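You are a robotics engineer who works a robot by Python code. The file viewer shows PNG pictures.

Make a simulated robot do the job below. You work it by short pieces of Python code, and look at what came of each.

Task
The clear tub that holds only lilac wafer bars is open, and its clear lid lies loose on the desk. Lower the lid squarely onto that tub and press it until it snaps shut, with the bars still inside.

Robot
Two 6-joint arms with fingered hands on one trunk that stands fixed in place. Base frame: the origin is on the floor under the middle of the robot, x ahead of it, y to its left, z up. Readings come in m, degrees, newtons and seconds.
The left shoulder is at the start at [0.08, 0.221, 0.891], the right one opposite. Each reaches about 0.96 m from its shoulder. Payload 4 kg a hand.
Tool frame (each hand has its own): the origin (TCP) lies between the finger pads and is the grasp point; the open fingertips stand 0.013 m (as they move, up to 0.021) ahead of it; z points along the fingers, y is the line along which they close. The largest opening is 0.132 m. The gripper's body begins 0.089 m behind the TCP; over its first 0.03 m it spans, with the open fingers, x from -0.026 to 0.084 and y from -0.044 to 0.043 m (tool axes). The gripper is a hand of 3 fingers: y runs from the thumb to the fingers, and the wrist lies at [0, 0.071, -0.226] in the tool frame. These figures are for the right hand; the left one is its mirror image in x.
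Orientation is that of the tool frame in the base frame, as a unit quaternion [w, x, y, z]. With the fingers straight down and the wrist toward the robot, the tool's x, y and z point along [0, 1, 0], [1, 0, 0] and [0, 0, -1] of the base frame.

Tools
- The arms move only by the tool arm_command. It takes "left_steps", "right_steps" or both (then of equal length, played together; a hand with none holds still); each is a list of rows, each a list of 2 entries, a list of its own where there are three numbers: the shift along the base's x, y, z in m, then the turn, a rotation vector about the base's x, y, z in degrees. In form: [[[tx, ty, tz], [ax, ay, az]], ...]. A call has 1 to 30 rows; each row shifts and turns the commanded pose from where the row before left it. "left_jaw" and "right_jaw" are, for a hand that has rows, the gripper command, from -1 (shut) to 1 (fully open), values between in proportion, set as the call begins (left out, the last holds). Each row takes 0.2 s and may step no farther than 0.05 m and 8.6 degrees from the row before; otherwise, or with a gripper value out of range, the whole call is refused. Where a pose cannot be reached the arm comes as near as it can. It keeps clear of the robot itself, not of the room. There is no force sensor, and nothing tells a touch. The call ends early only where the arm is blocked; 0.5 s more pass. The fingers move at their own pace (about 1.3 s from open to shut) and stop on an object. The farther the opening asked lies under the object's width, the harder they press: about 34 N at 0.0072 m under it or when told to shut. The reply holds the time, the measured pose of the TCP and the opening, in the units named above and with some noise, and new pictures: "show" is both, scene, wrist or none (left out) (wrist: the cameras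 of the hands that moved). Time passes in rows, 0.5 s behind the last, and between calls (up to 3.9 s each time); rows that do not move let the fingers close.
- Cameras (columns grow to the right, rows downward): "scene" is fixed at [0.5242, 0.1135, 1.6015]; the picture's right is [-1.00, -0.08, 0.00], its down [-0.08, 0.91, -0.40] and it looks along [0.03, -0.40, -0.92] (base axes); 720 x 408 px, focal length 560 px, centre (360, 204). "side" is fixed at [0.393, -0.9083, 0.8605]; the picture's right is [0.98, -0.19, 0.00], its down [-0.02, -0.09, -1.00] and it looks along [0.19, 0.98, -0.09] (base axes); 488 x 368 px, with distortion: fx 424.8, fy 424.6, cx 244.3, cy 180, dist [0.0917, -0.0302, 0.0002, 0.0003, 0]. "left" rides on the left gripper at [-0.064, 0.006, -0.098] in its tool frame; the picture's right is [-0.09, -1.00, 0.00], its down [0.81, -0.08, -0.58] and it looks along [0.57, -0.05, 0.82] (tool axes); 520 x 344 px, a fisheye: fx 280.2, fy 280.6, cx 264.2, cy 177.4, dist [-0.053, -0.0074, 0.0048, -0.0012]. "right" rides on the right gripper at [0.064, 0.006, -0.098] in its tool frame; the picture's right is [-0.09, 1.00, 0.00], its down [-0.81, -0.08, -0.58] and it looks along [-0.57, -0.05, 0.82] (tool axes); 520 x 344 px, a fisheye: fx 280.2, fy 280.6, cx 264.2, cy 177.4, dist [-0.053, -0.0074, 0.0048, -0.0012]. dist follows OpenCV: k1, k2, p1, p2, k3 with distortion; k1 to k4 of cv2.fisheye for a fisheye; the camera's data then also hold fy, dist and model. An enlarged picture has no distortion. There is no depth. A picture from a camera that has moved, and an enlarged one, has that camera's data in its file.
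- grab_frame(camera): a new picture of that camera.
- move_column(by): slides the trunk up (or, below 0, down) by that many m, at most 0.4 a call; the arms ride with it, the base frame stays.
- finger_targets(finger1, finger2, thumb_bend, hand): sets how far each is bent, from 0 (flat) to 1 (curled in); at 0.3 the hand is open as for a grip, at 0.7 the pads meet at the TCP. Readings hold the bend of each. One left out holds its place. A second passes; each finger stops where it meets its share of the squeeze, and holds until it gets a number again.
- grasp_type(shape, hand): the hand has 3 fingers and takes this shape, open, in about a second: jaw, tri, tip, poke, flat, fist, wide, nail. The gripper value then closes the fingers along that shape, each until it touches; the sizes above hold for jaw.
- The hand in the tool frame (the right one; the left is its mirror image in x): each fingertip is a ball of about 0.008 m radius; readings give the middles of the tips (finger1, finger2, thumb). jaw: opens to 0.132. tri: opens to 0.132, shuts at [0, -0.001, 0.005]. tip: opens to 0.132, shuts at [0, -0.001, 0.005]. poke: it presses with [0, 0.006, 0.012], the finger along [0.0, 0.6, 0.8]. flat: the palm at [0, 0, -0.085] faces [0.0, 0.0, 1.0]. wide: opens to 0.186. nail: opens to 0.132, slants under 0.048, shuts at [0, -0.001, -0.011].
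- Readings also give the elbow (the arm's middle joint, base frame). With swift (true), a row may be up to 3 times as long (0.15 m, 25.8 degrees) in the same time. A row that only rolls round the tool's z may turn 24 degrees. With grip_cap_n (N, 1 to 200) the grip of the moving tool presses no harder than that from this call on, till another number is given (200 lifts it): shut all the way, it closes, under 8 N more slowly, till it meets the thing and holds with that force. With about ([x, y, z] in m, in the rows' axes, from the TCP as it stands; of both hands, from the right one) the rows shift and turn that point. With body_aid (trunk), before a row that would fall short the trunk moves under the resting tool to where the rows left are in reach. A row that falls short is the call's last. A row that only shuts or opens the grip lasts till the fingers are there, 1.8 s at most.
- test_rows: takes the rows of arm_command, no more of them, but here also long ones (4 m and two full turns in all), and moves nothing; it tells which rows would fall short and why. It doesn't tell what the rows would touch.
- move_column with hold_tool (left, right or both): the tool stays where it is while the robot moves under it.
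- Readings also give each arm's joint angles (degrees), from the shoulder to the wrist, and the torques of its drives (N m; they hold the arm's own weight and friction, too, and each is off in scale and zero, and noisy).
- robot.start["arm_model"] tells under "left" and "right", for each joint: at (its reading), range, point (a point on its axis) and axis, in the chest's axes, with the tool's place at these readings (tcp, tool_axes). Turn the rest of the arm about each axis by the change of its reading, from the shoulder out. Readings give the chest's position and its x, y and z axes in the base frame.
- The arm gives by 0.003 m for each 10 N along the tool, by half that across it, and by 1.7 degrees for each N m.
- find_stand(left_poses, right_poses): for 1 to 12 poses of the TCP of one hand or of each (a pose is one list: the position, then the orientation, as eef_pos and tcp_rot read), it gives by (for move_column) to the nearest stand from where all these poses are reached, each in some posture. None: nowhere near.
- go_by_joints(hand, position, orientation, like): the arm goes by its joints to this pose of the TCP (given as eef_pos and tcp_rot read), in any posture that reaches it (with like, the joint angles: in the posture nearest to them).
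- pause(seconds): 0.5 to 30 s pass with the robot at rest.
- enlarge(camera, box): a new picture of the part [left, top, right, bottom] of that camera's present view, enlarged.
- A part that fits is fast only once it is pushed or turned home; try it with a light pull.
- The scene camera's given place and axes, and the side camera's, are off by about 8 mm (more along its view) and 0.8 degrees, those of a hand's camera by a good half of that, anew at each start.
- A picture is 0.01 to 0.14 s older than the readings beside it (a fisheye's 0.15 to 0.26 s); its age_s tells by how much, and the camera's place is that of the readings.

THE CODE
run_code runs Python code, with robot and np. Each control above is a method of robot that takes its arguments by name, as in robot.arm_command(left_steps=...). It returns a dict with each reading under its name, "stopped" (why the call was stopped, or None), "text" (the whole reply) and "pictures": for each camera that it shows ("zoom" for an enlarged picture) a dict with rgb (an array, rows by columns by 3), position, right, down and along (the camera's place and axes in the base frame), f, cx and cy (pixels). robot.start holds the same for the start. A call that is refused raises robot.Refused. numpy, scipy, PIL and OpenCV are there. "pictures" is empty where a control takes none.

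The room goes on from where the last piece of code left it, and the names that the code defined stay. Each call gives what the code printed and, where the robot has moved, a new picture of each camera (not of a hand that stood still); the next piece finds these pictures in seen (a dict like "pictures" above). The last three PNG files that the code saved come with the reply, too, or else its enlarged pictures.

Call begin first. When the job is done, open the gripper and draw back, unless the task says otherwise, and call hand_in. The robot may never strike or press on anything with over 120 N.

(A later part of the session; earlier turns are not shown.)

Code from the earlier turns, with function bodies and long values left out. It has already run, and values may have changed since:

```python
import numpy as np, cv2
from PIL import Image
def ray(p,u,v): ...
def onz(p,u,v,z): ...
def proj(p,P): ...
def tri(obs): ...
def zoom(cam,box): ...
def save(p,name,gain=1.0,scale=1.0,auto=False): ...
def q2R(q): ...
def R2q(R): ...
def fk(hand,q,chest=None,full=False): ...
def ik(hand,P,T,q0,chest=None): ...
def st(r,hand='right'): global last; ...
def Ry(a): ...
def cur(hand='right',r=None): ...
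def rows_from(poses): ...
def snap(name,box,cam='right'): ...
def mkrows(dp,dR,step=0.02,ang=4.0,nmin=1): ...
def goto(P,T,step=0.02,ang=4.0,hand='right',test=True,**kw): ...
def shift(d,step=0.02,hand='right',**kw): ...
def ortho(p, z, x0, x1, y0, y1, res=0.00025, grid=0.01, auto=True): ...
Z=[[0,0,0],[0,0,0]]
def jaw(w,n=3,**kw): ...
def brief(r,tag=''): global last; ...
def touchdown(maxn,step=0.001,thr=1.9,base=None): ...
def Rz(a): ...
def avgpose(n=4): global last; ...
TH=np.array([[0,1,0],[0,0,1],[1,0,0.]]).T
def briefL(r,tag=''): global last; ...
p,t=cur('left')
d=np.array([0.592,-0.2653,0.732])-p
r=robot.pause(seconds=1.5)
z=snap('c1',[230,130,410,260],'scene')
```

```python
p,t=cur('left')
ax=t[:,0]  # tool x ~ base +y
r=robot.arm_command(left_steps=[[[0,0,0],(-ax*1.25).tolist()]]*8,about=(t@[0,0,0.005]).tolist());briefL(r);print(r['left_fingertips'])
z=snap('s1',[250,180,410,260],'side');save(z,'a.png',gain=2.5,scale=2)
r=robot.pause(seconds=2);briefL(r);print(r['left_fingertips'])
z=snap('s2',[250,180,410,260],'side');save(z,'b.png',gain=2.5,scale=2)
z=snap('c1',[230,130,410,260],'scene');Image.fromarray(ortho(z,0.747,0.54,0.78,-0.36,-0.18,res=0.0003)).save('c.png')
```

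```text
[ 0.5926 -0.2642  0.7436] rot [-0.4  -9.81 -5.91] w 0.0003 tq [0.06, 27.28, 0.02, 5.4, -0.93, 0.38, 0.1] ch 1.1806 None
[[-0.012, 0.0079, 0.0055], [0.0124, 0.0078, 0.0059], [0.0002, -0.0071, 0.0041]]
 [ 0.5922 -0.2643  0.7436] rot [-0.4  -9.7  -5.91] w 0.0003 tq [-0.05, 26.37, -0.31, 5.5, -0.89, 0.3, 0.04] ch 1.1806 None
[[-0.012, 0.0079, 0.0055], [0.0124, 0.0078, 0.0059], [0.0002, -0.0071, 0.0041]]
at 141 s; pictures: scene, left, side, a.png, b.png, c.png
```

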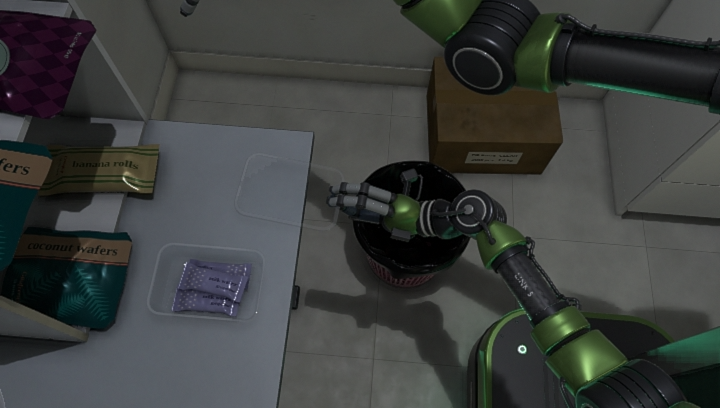

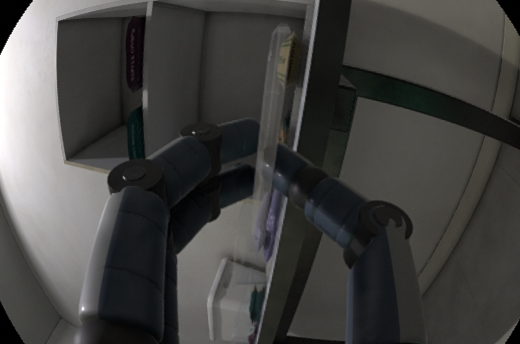

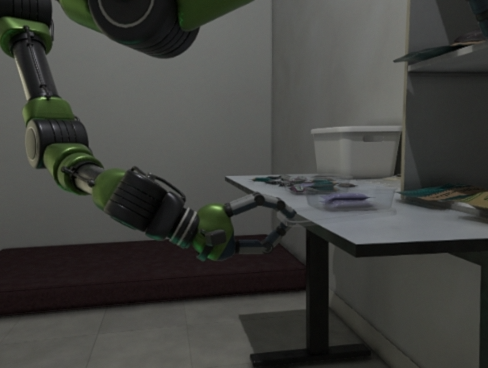

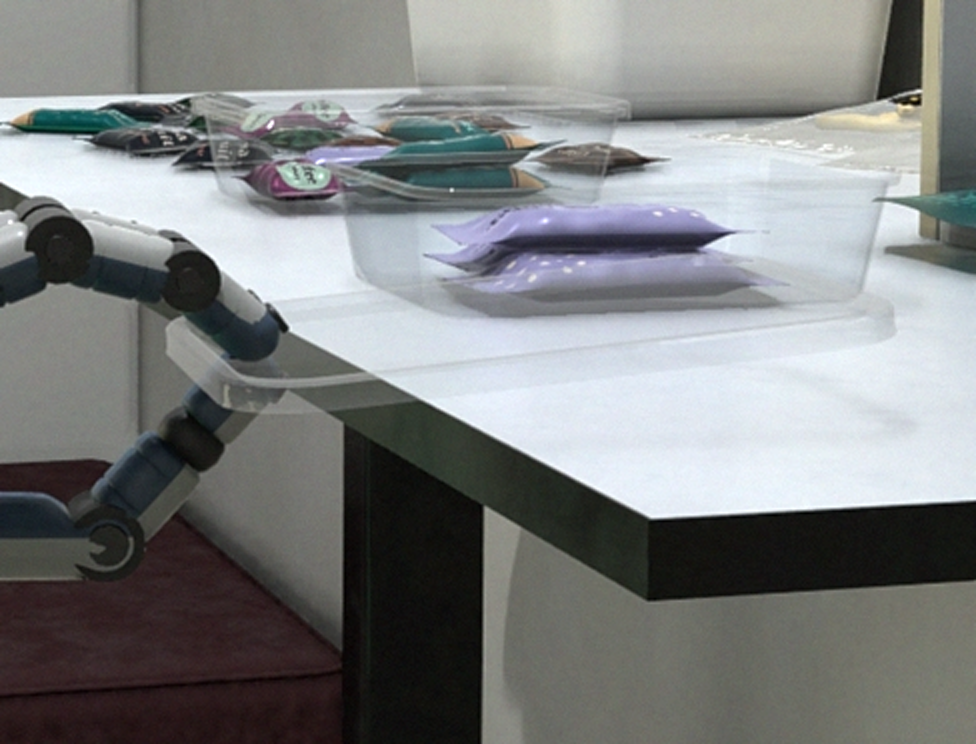

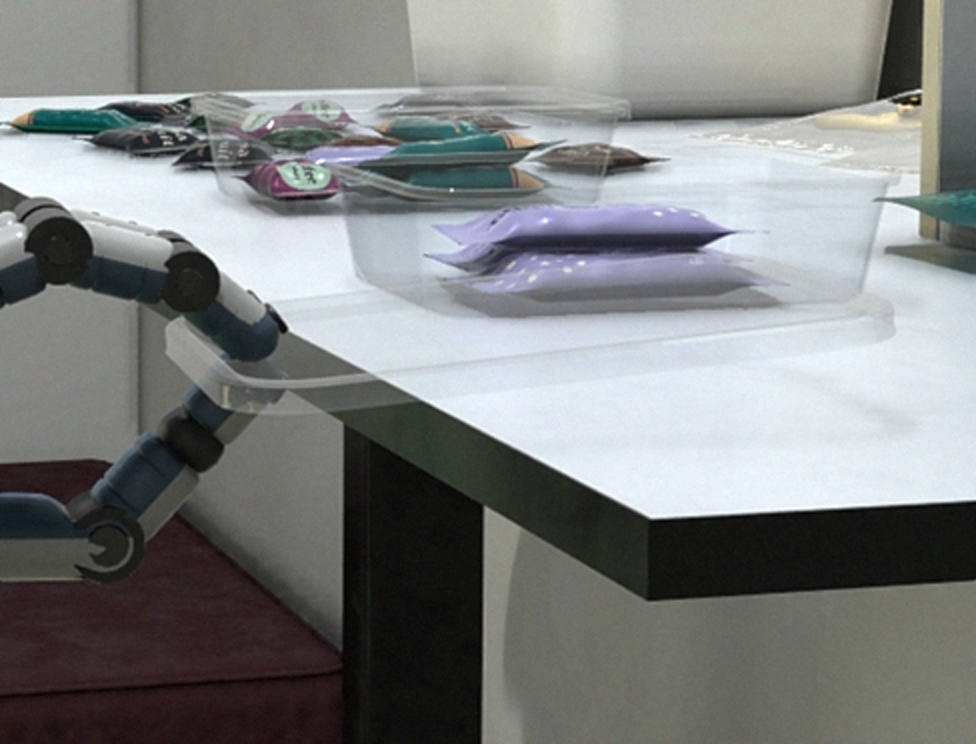

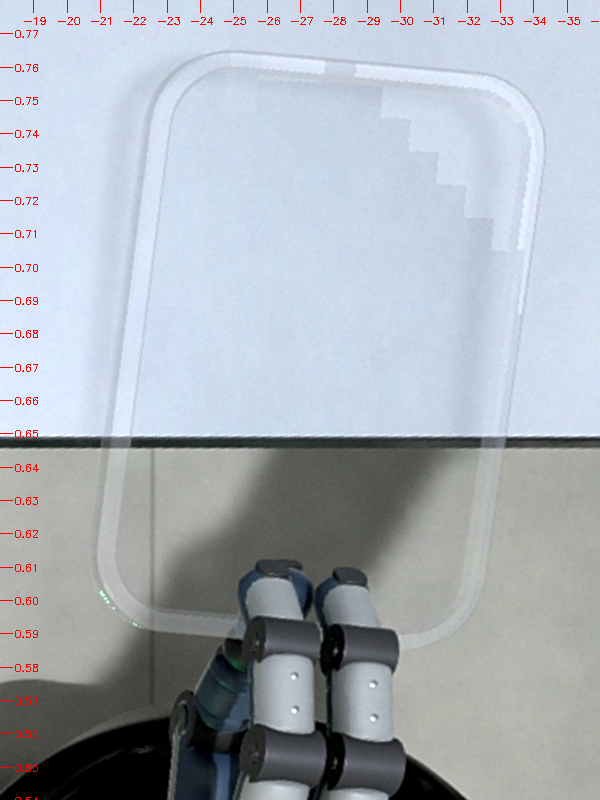

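```python
p,t=cur('left')
Tc=Rz(-5.9)@Ry(-5)@TH
rowsA=mkrows(np.array([0.02,0,0.062]),Tc@t.T,0.008,1.0)
Td=Rz(-0.3)@Ry(-5)@TH
rowsB=mkrows(np.array([0.668-p[0]-0.02,-0.102-p[1],0]),Td@Tc.T,0.01,1.0)
tx=robot.test_rows(left_steps=rowsA+rowsB)['text'];print(tx)
r=robot.arm_command(left_steps=rowsA);briefL(r)
z=snap('s1',[250,150,430,240],'side');save(z,'b.png',gain=2.5,scale=2)
r=robot.arm_command(left_steps=rowsB);briefL(r)
z=snap('s2',[270,150,420,230],'side');save(z,'a.png',gain=2.5,scale=2)
z=snap('c1',[120,215,310,335],'scene');Image.fromarray(np.hstack([ortho(z,zz,0.64,0.88,-0.19,-0.03,res=0.00025) for zz in (0.778,0.808)])).save('c.png')
```

```text
every row is in reach
left fingertips at the last pose, as now bent (base frame): [[0.671, -0.116, 0.814], [0.671, -0.092, 0.814], [0.671, -0.104, 0.799]]
 [ 0.6113 -0.2658  0.8056] rot [-0.63 -4.87 -6.02] w 0.0003 tq [-0.07, 25.96, -0.3, 6.06, -0.65, 0.46, 0.1] ch 1.1805 None
 [ 0.6679 -0.1023  0.8063] rot [-0.06 -4.98 -0.29] w 0.0003 tq [-0.14, 21.05, -0.07, 5.82, -0.77, 0.57, 0.16] ch 1.1815 None
at 147 s; pictures: scene, left, side, b.png, a.png, c.png
```

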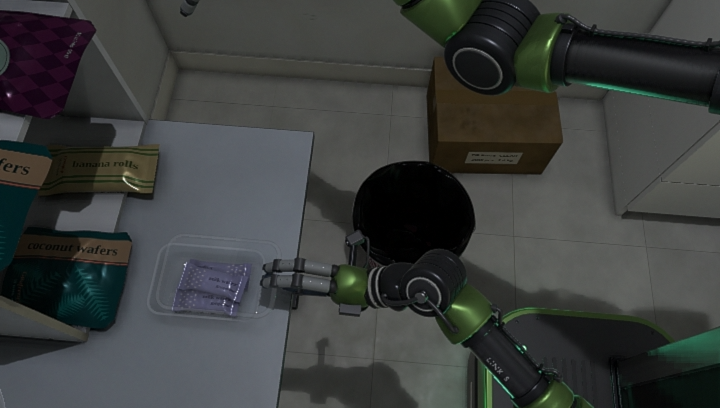

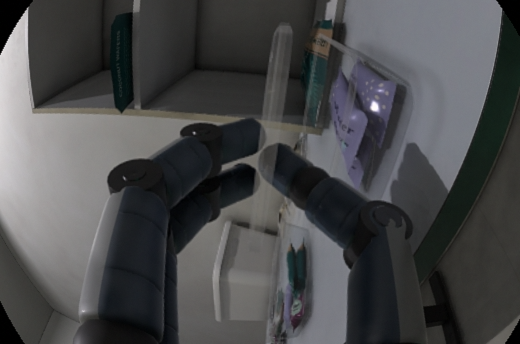

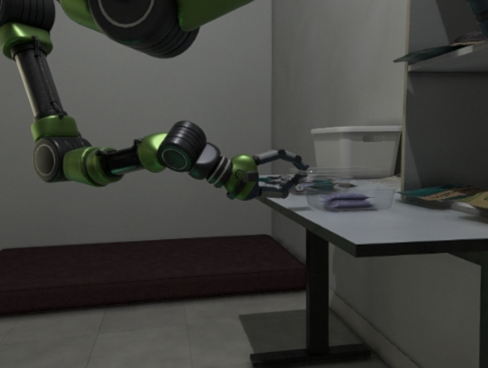

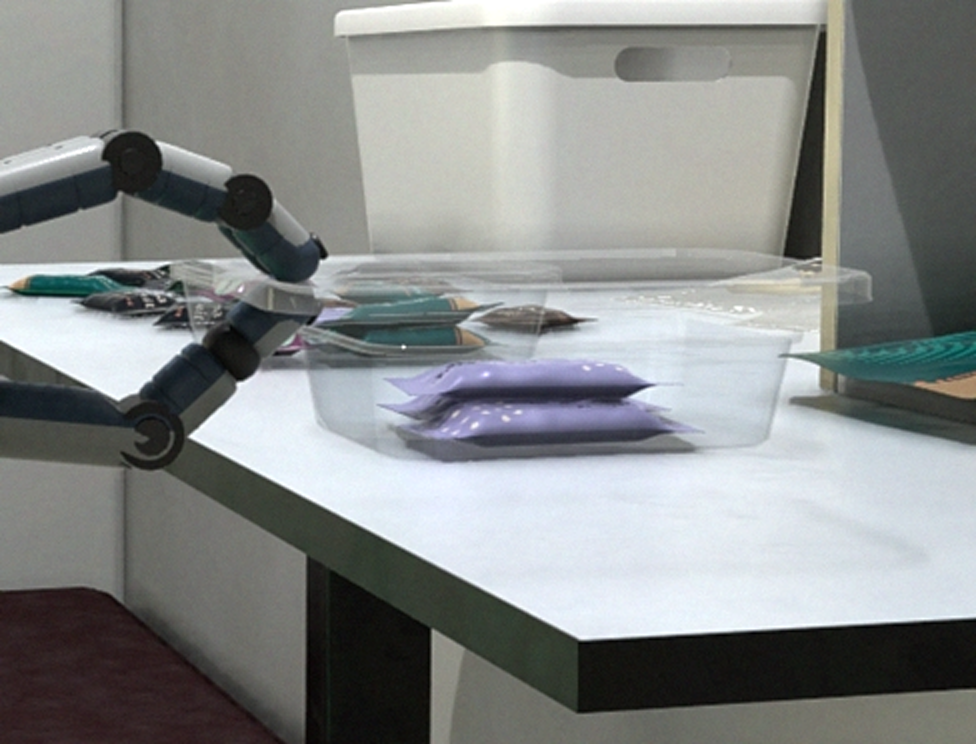

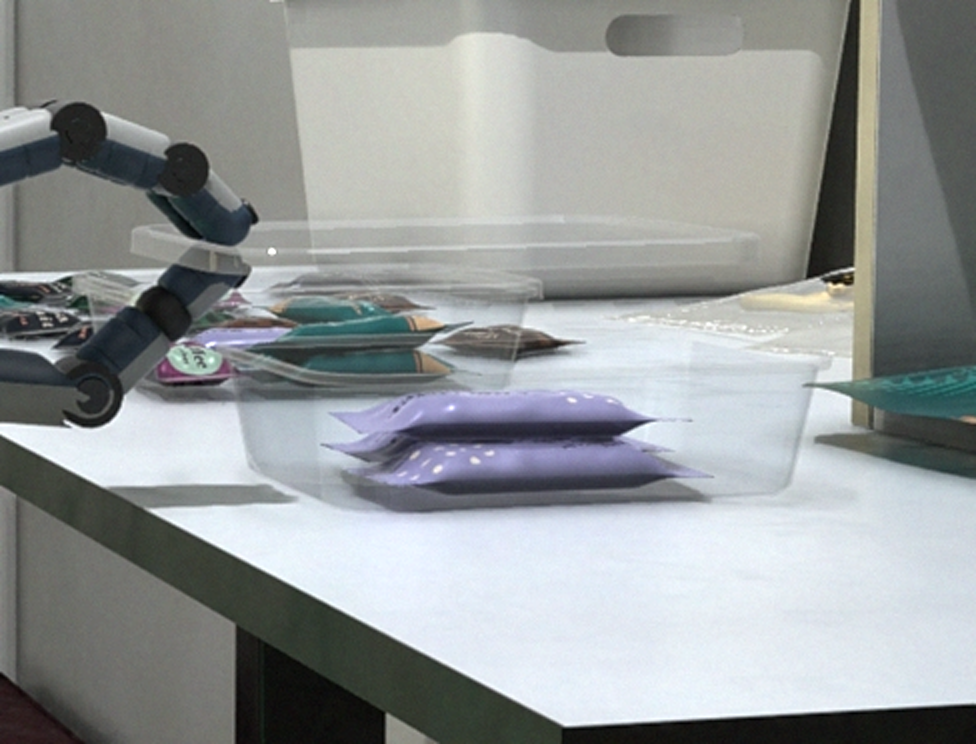

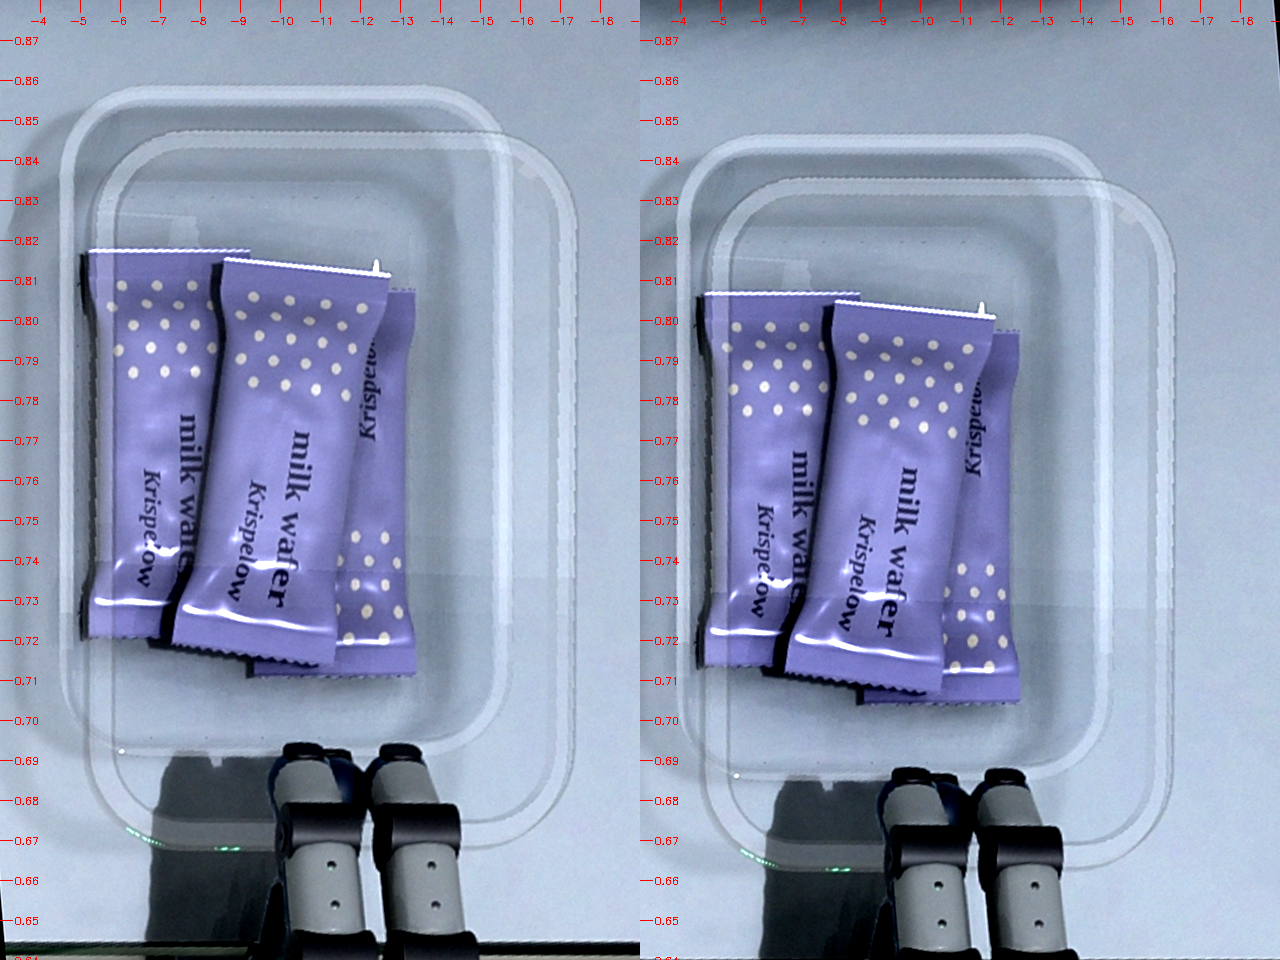

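```python
r=robot.arm_command(left_steps=mkrows(np.array([-0.001,0.0037,0]),Rz(0.2),0.002)+mkrows(np.array([0,0,-0.019]),Ry(1.0),0.003));briefL(r)
z=snap('s2',[280,165,410,230],'side');save(z,'a.png',gain=2.5,scale=2)
z=snap('c1',[125,220,305,335],'scene');Image.fromarray(np.hstack([ortho(z,zz,0.64,0.88,-0.18,-0.03,res=0.00025) for zz in (0.778,0.790)])).save('c.png')
z=snap('l1',[230,10,430,220],'left');save(z,'b.png',auto=True,scale=2)
```

```text
[ 0.6651 -0.0994  0.7881] rot [-0.06 -3.95 -0.17] w 0.0003 tq [-0.12, 20.62, -0.64, 5.76, -0.56, 0.59, 0.0] ch 1.1815 None
at 149 s; pictures: scene, left, side, a.png, c.png, b.png
```

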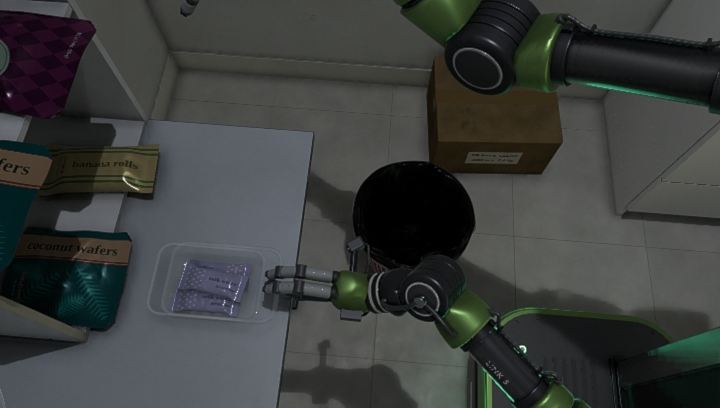

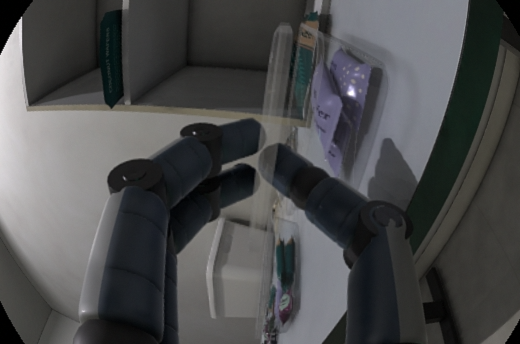

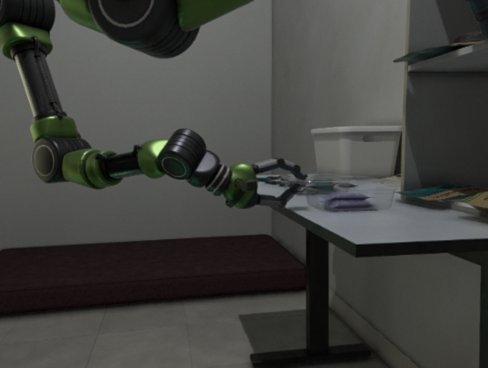

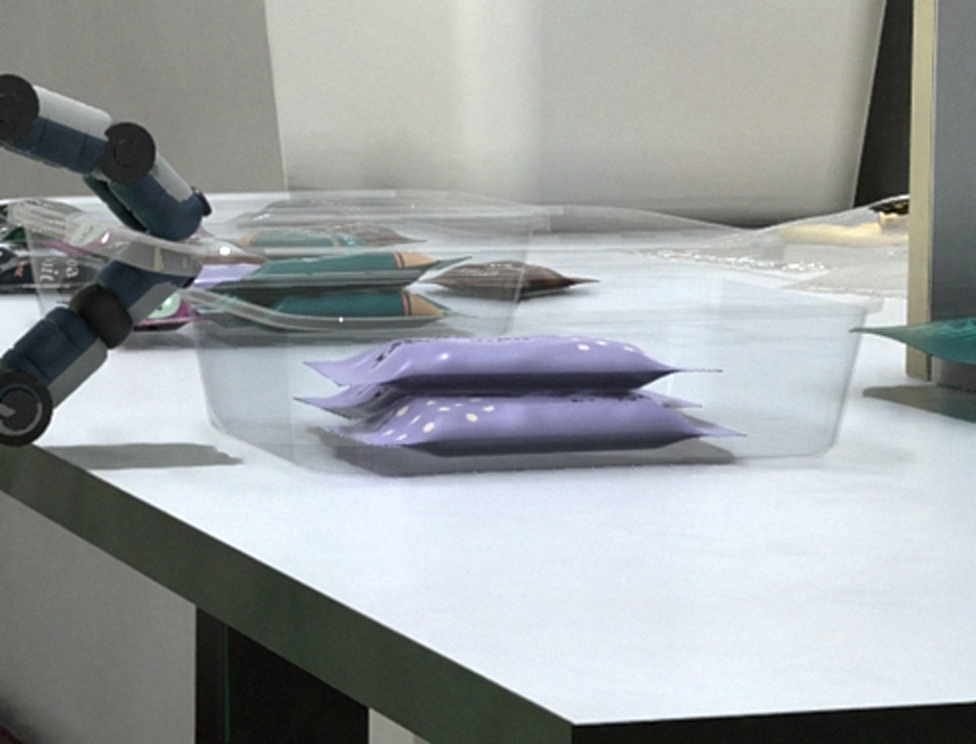

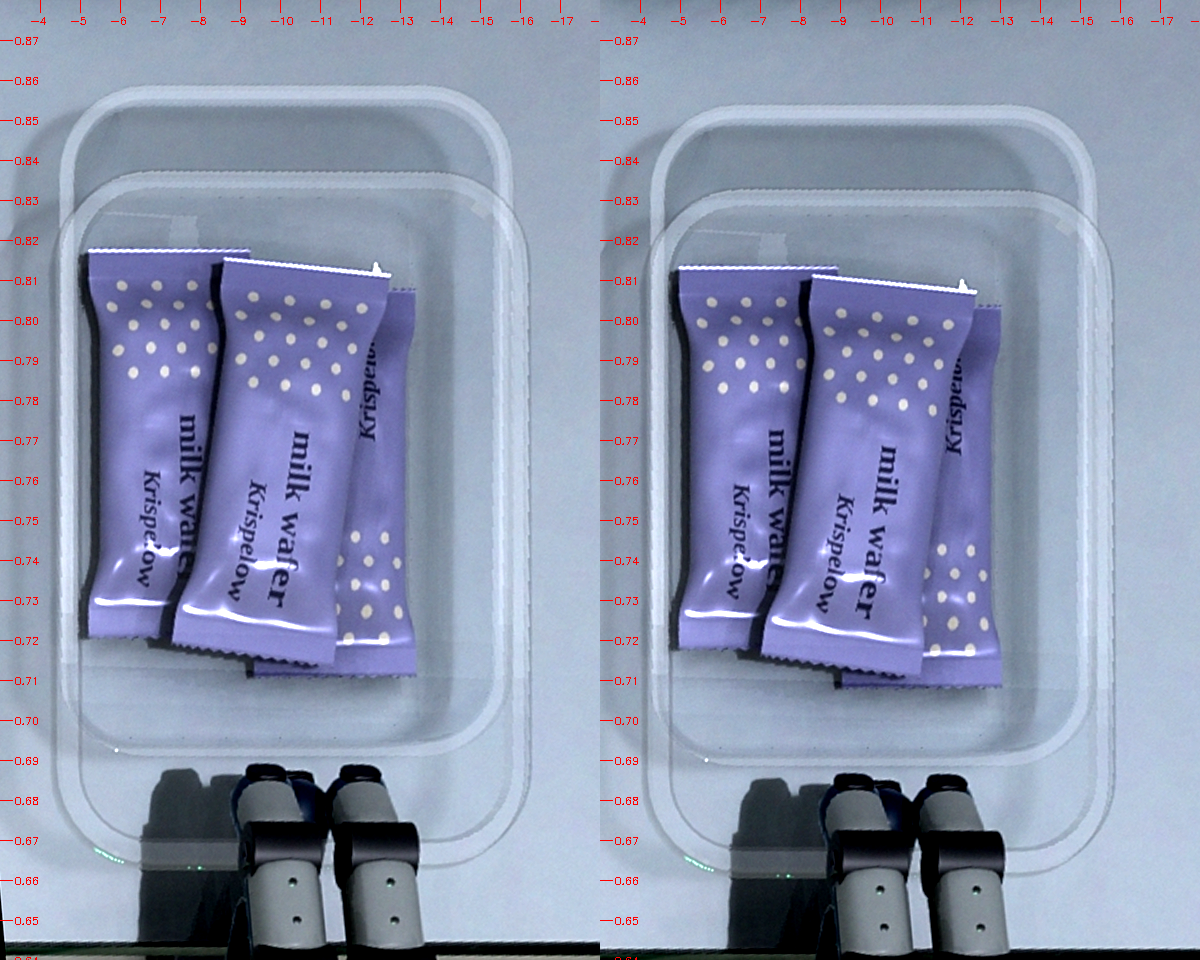

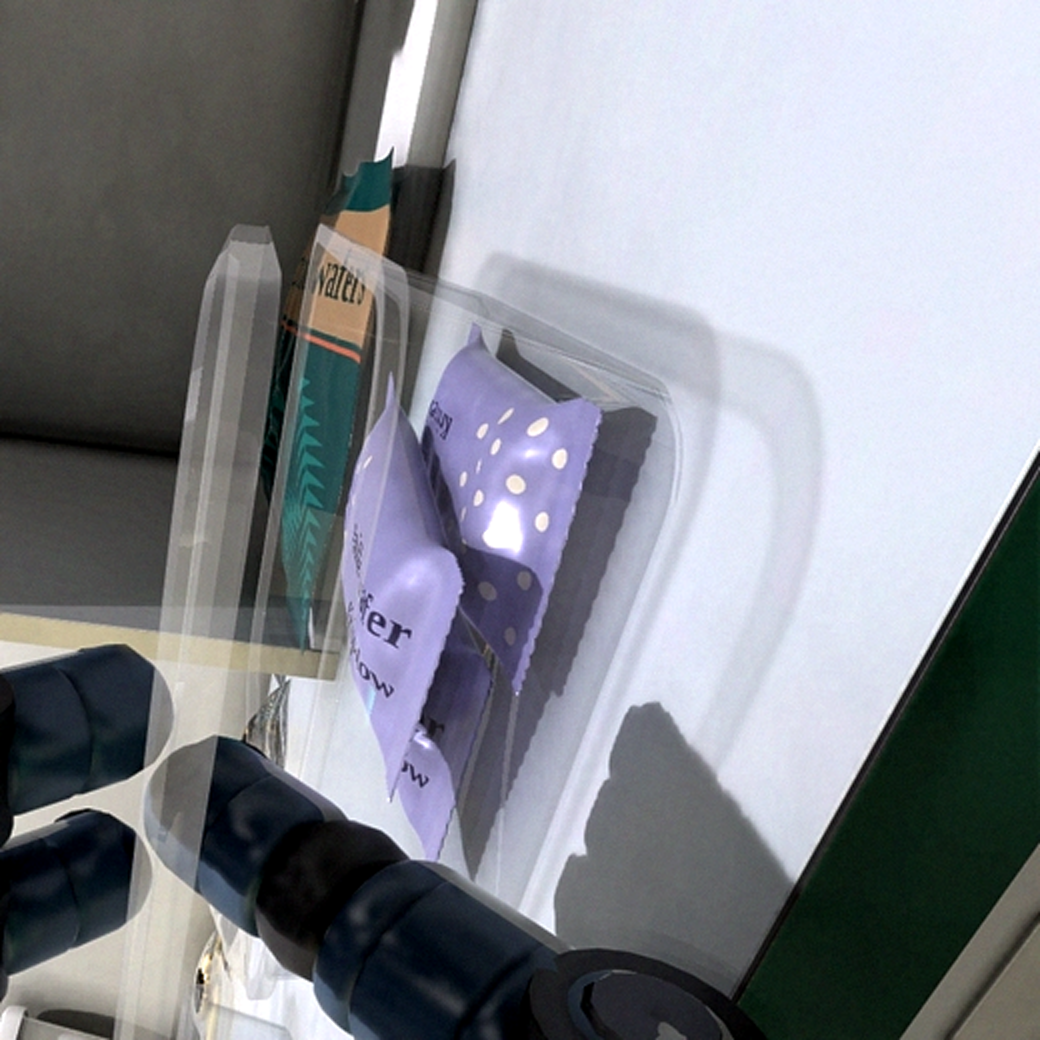

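```python
p,t=cur('left')
ab=(t@[0,0,0.005]).tolist()
r=robot.arm_command(left_steps=[[[0,-0.001,-0.001],[0,0,0]]]*2+[[[0,0,-0.0015],[0,0.5,0]]]*3,about=ab);briefL(r)
z=snap('s2',[265,165,410,235],'side');save(z,'a.png',gain=2.5,scale=2)
z=snap('c1',[125,220,305,335],'scene');Image.fromarray(np.hstack([ortho(z,zz,0.64,0.88,-0.18,-0.03,res=0.00025) for zz in (0.775,0.782)])).save('c.png')
z=snap('l1',[230,10,430,220],'left');save(z,'b.png',auto=True,scale=2)
```

```text
[ 0.665  -0.1013  0.7812] rot [ 0.06 -2.69 -0.4 ] w 0.0003 tq [-0.02, 20.59, -0.42, 5.87, -0.55, 0.49, 0.1] ch 1.1815 None
at 151 s; pictures: scene, left, side, a.png, c.png, b.png
```

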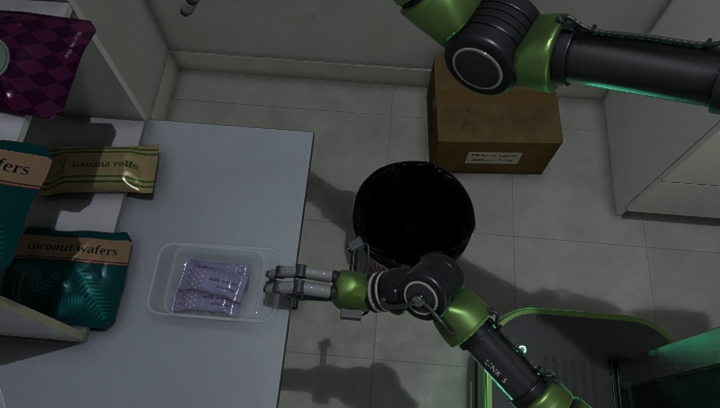

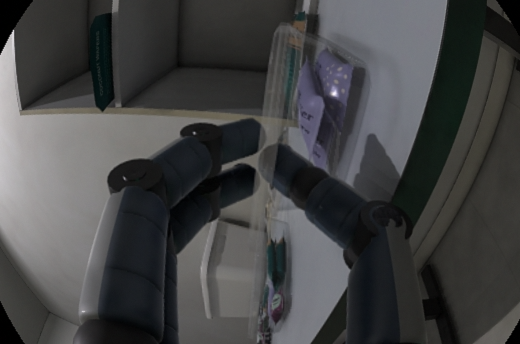

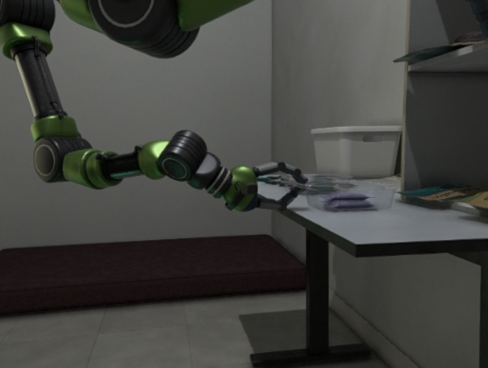

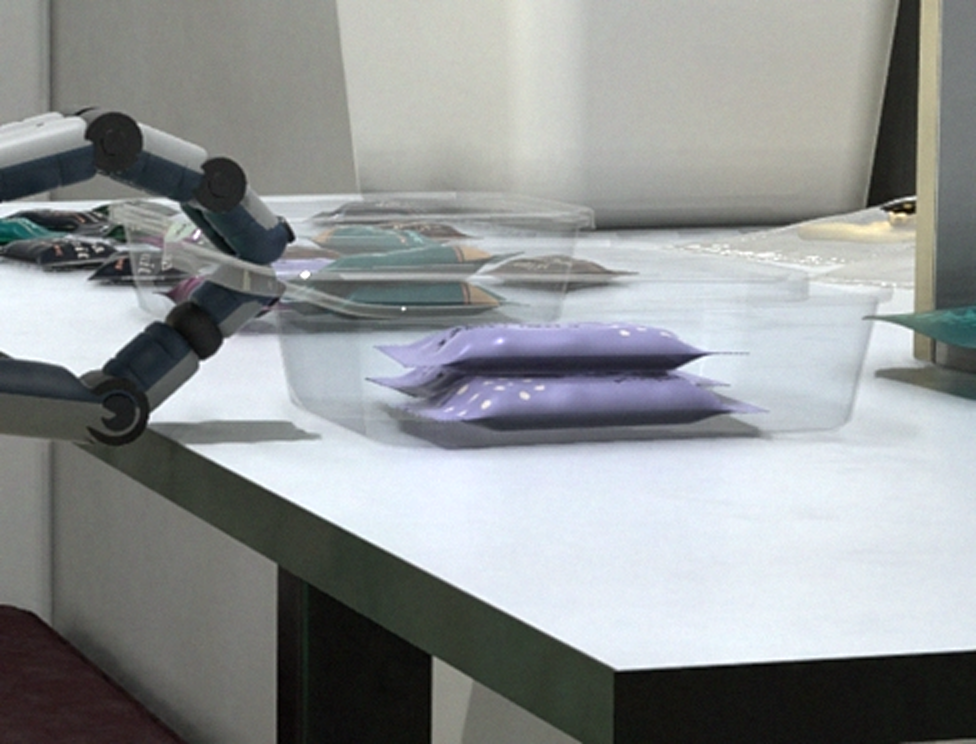

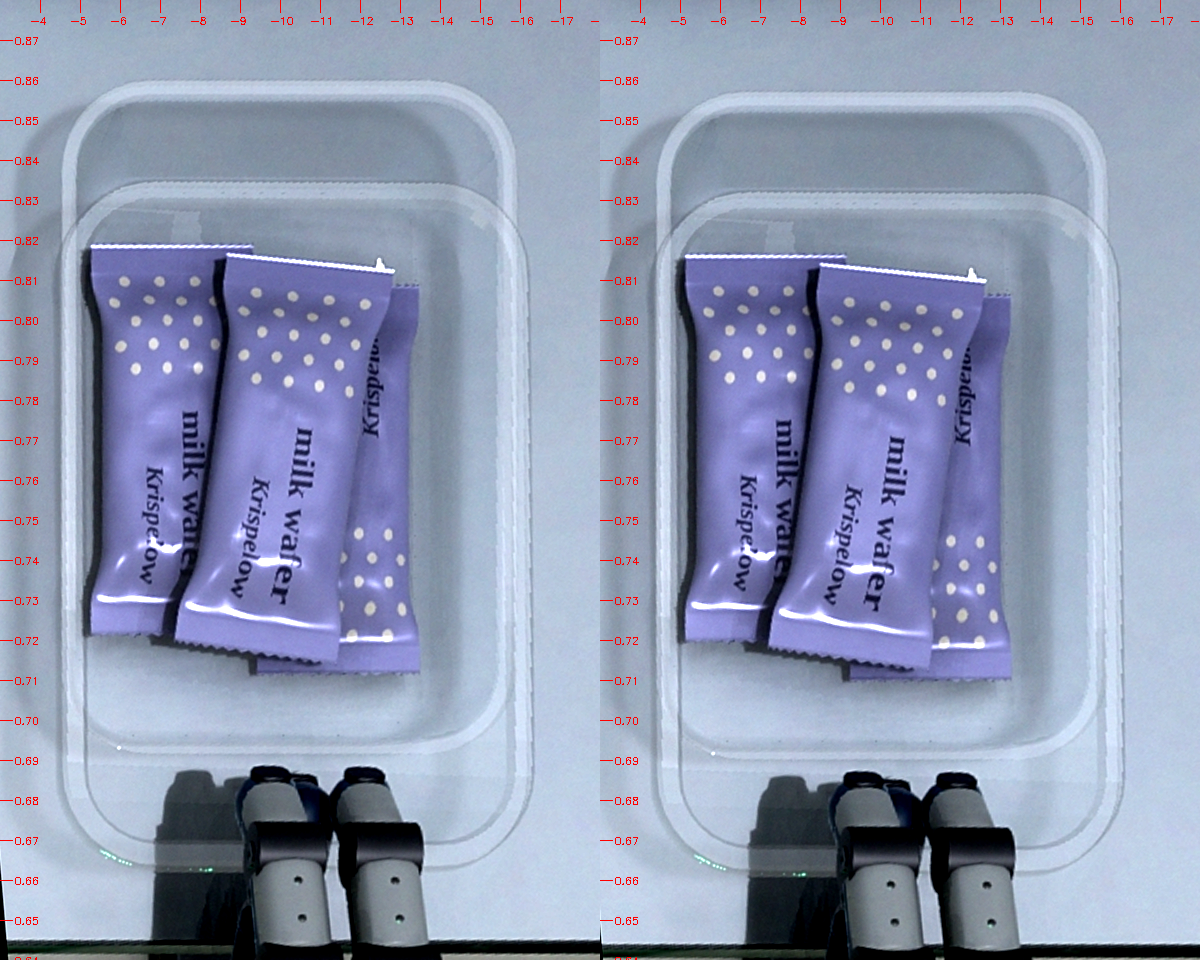

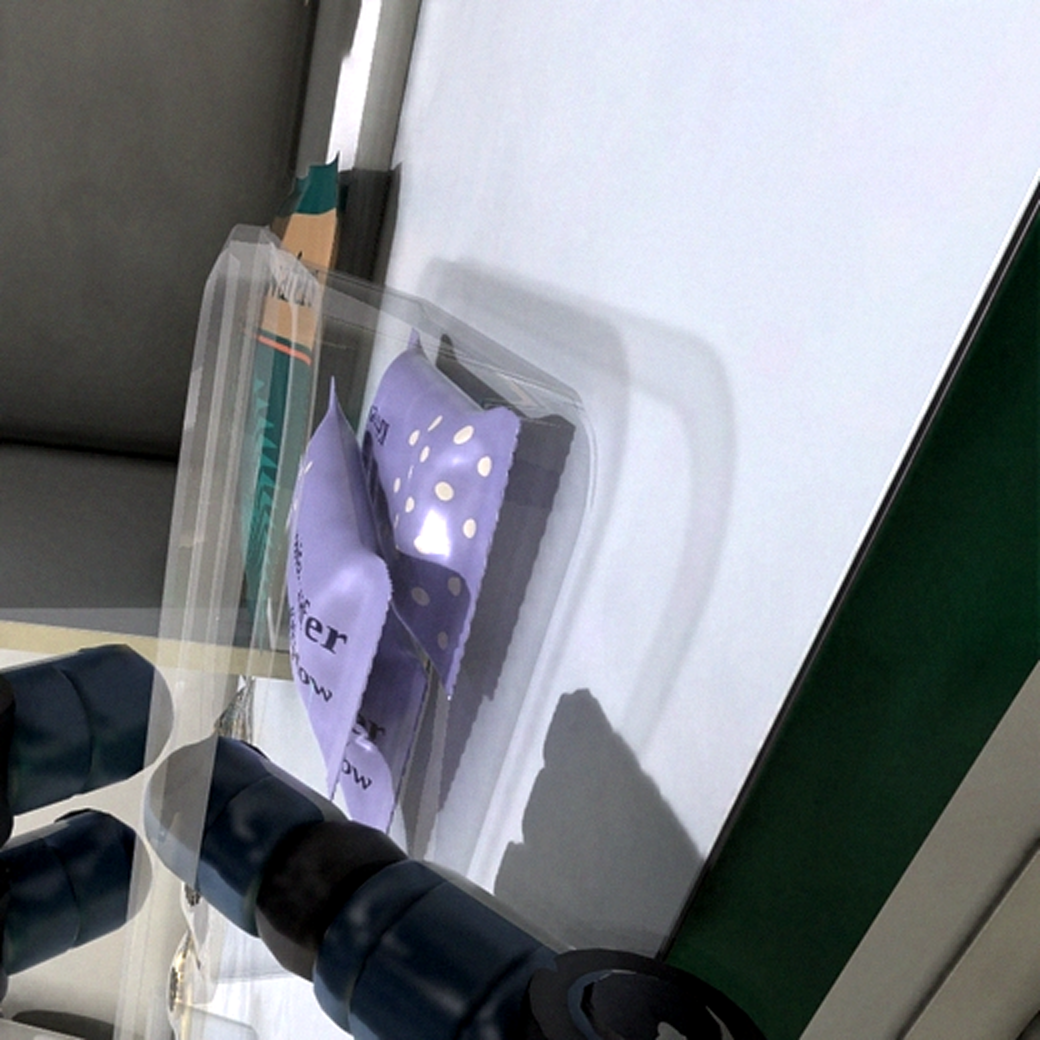

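```python
p,t=cur('left')
ab=(t@[0,0,0.005]).tolist()
r=robot.arm_command(left_steps=[[[0,0,-0.0005],[0,1.0,0]]]*8,about=ab,grip_cap_n=8);briefL(r);print(r['left_fingertips'])
z=snap('s2',[265,165,410,235],'side');save(z,'a.png',gain=2.5,scale=2)
z=snap('c1',[125,220,305,335],'scene');Image.fromarray(ortho(z,0.775,0.64,0.88,-0.18,-0.03,res=0.00025)).save('c.png')
z=snap('l1',[230,10,430,220],'left');save(z,'b.png',auto=True,scale=2)
```

```text
[ 0.6637 -0.1014  0.7784] rot [-0.34  5.5  -0.46] w 0.0003 tq [0.23, 22.54, -0.36, 5.91, -0.46, 0.52, -0.01] ch 1.1815 None
[[-0.0117, 0.0069, 0.0054], [0.0124, 0.0078, 0.0059], [0.0002, -0.008, 0.004]]
at 153 s; pictures: scene, left, side, a.png, c.png, b.png
```

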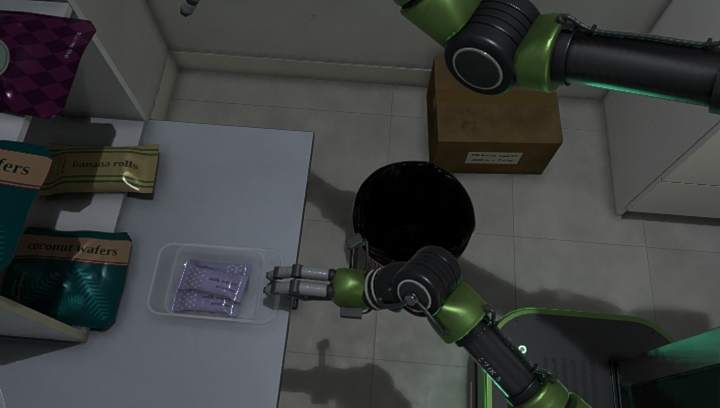

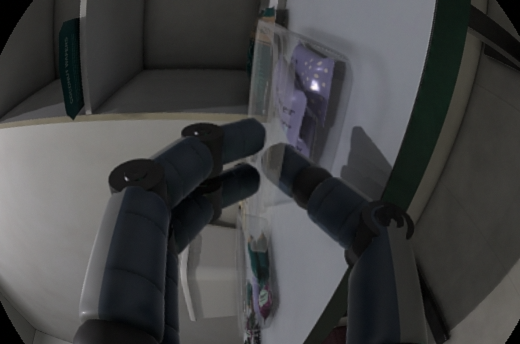

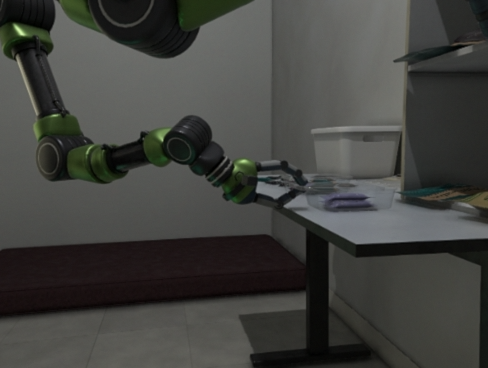

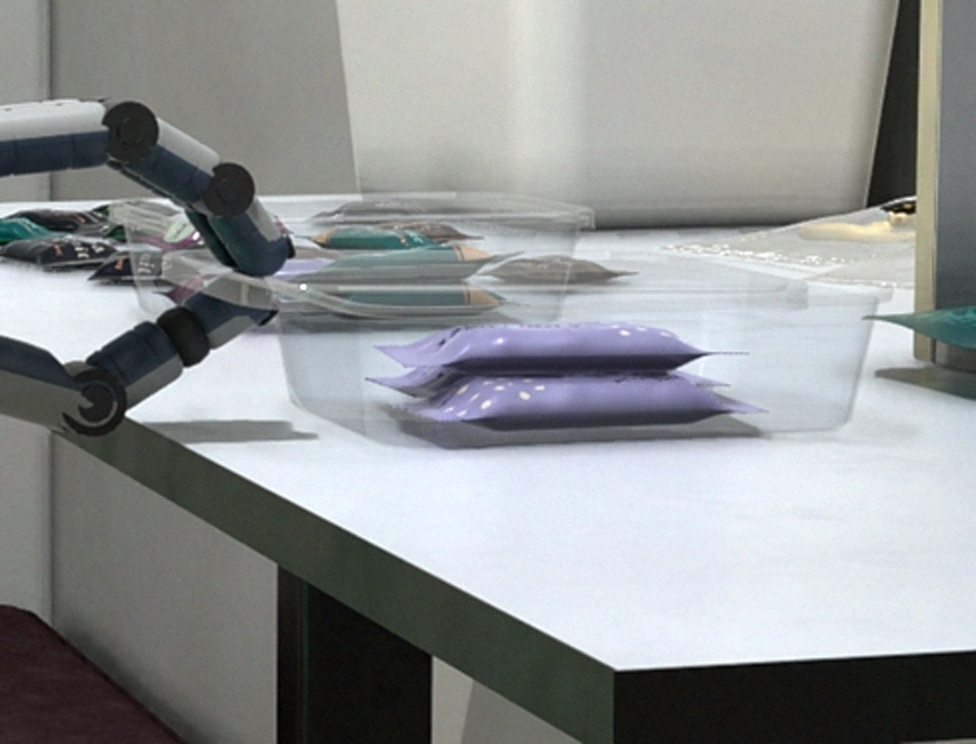

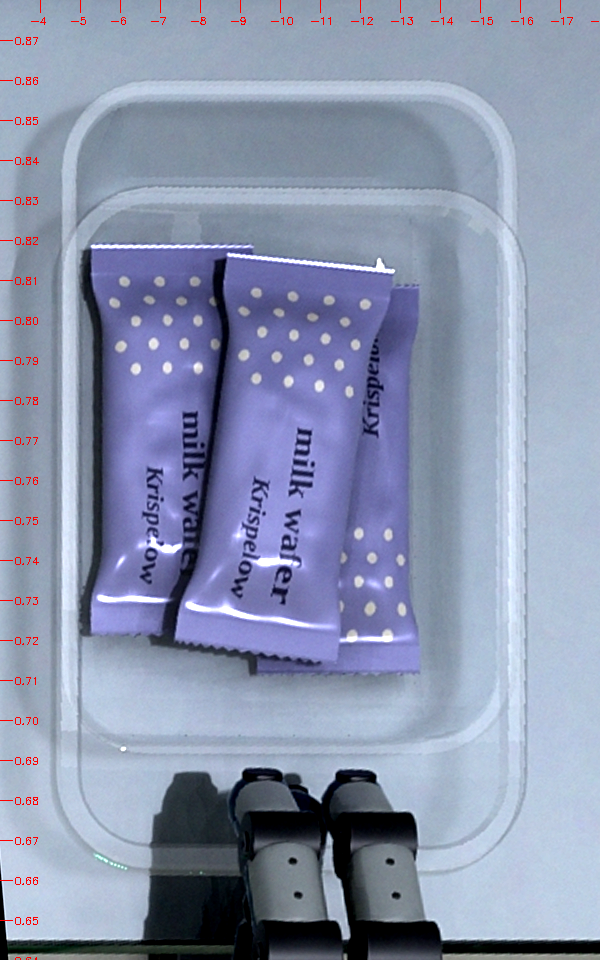

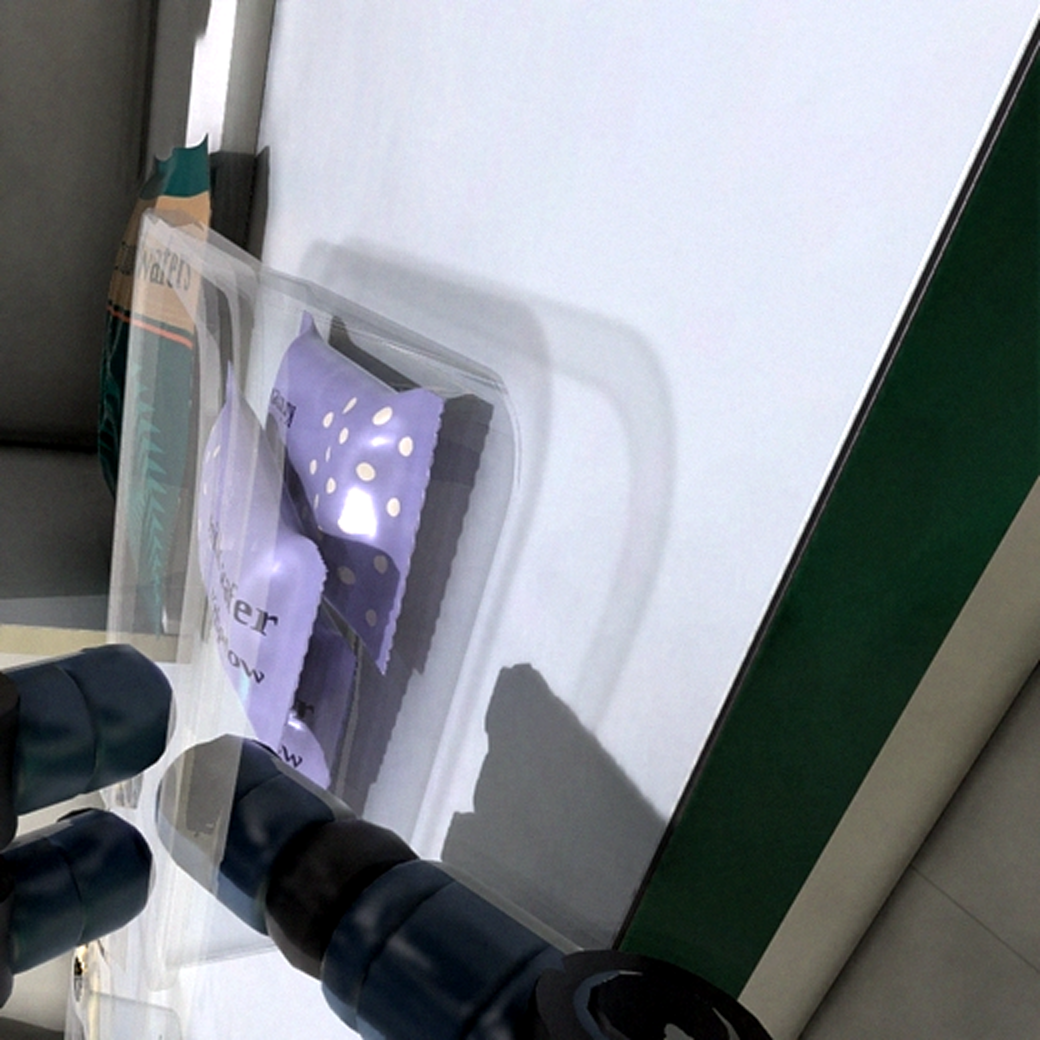

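```python
r=robot.arm_command(left_steps=[[[0,0,-0.0008],[0,1.0,0]]],about=ab);briefL(r)
r=robot.arm_command(left_steps=[Z]*4,left_jaw=0.012/0.132*2-1);briefL(r);print(r['left_fingertips'])
z=snap('s2',[265,165,410,235],'side');save(z,'a.png',gain=2.5,scale=2)
z=snap('c1',[125,220,305,335],'scene');Image.fromarray(ortho(z,0.775,0.64,0.88,-0.18,-0.03,res=0.00025)).save('c.png')
z=snap('l1',[200,10,400,220],'left');save(z,'b.png',auto=True,scale=2)
```

```text
[ 0.6664 -0.1014  0.7772] rot [-0.4   6.36 -0.4 ] w 0.0003 tq [-0.52, 22.64, -0.22, 6.24, -0.41, 0.47, 0.03] ch 1.1815 None
 [ 0.6663 -0.1012  0.7773] rot [-0.4   6.48 -0.29] w 0.0103 tq [0.35, 22.08, -0.41, 5.66, -0.48, 0.6, 0.03] ch 1.1815 None
[[-0.0128, 0.0125, 0.0049], [0.0121, 0.0136, 0.005], [-0.0003, -0.015, 0.0051]]
at 155 s; pictures: scene, left, side, a.png, c.png, b.png
```

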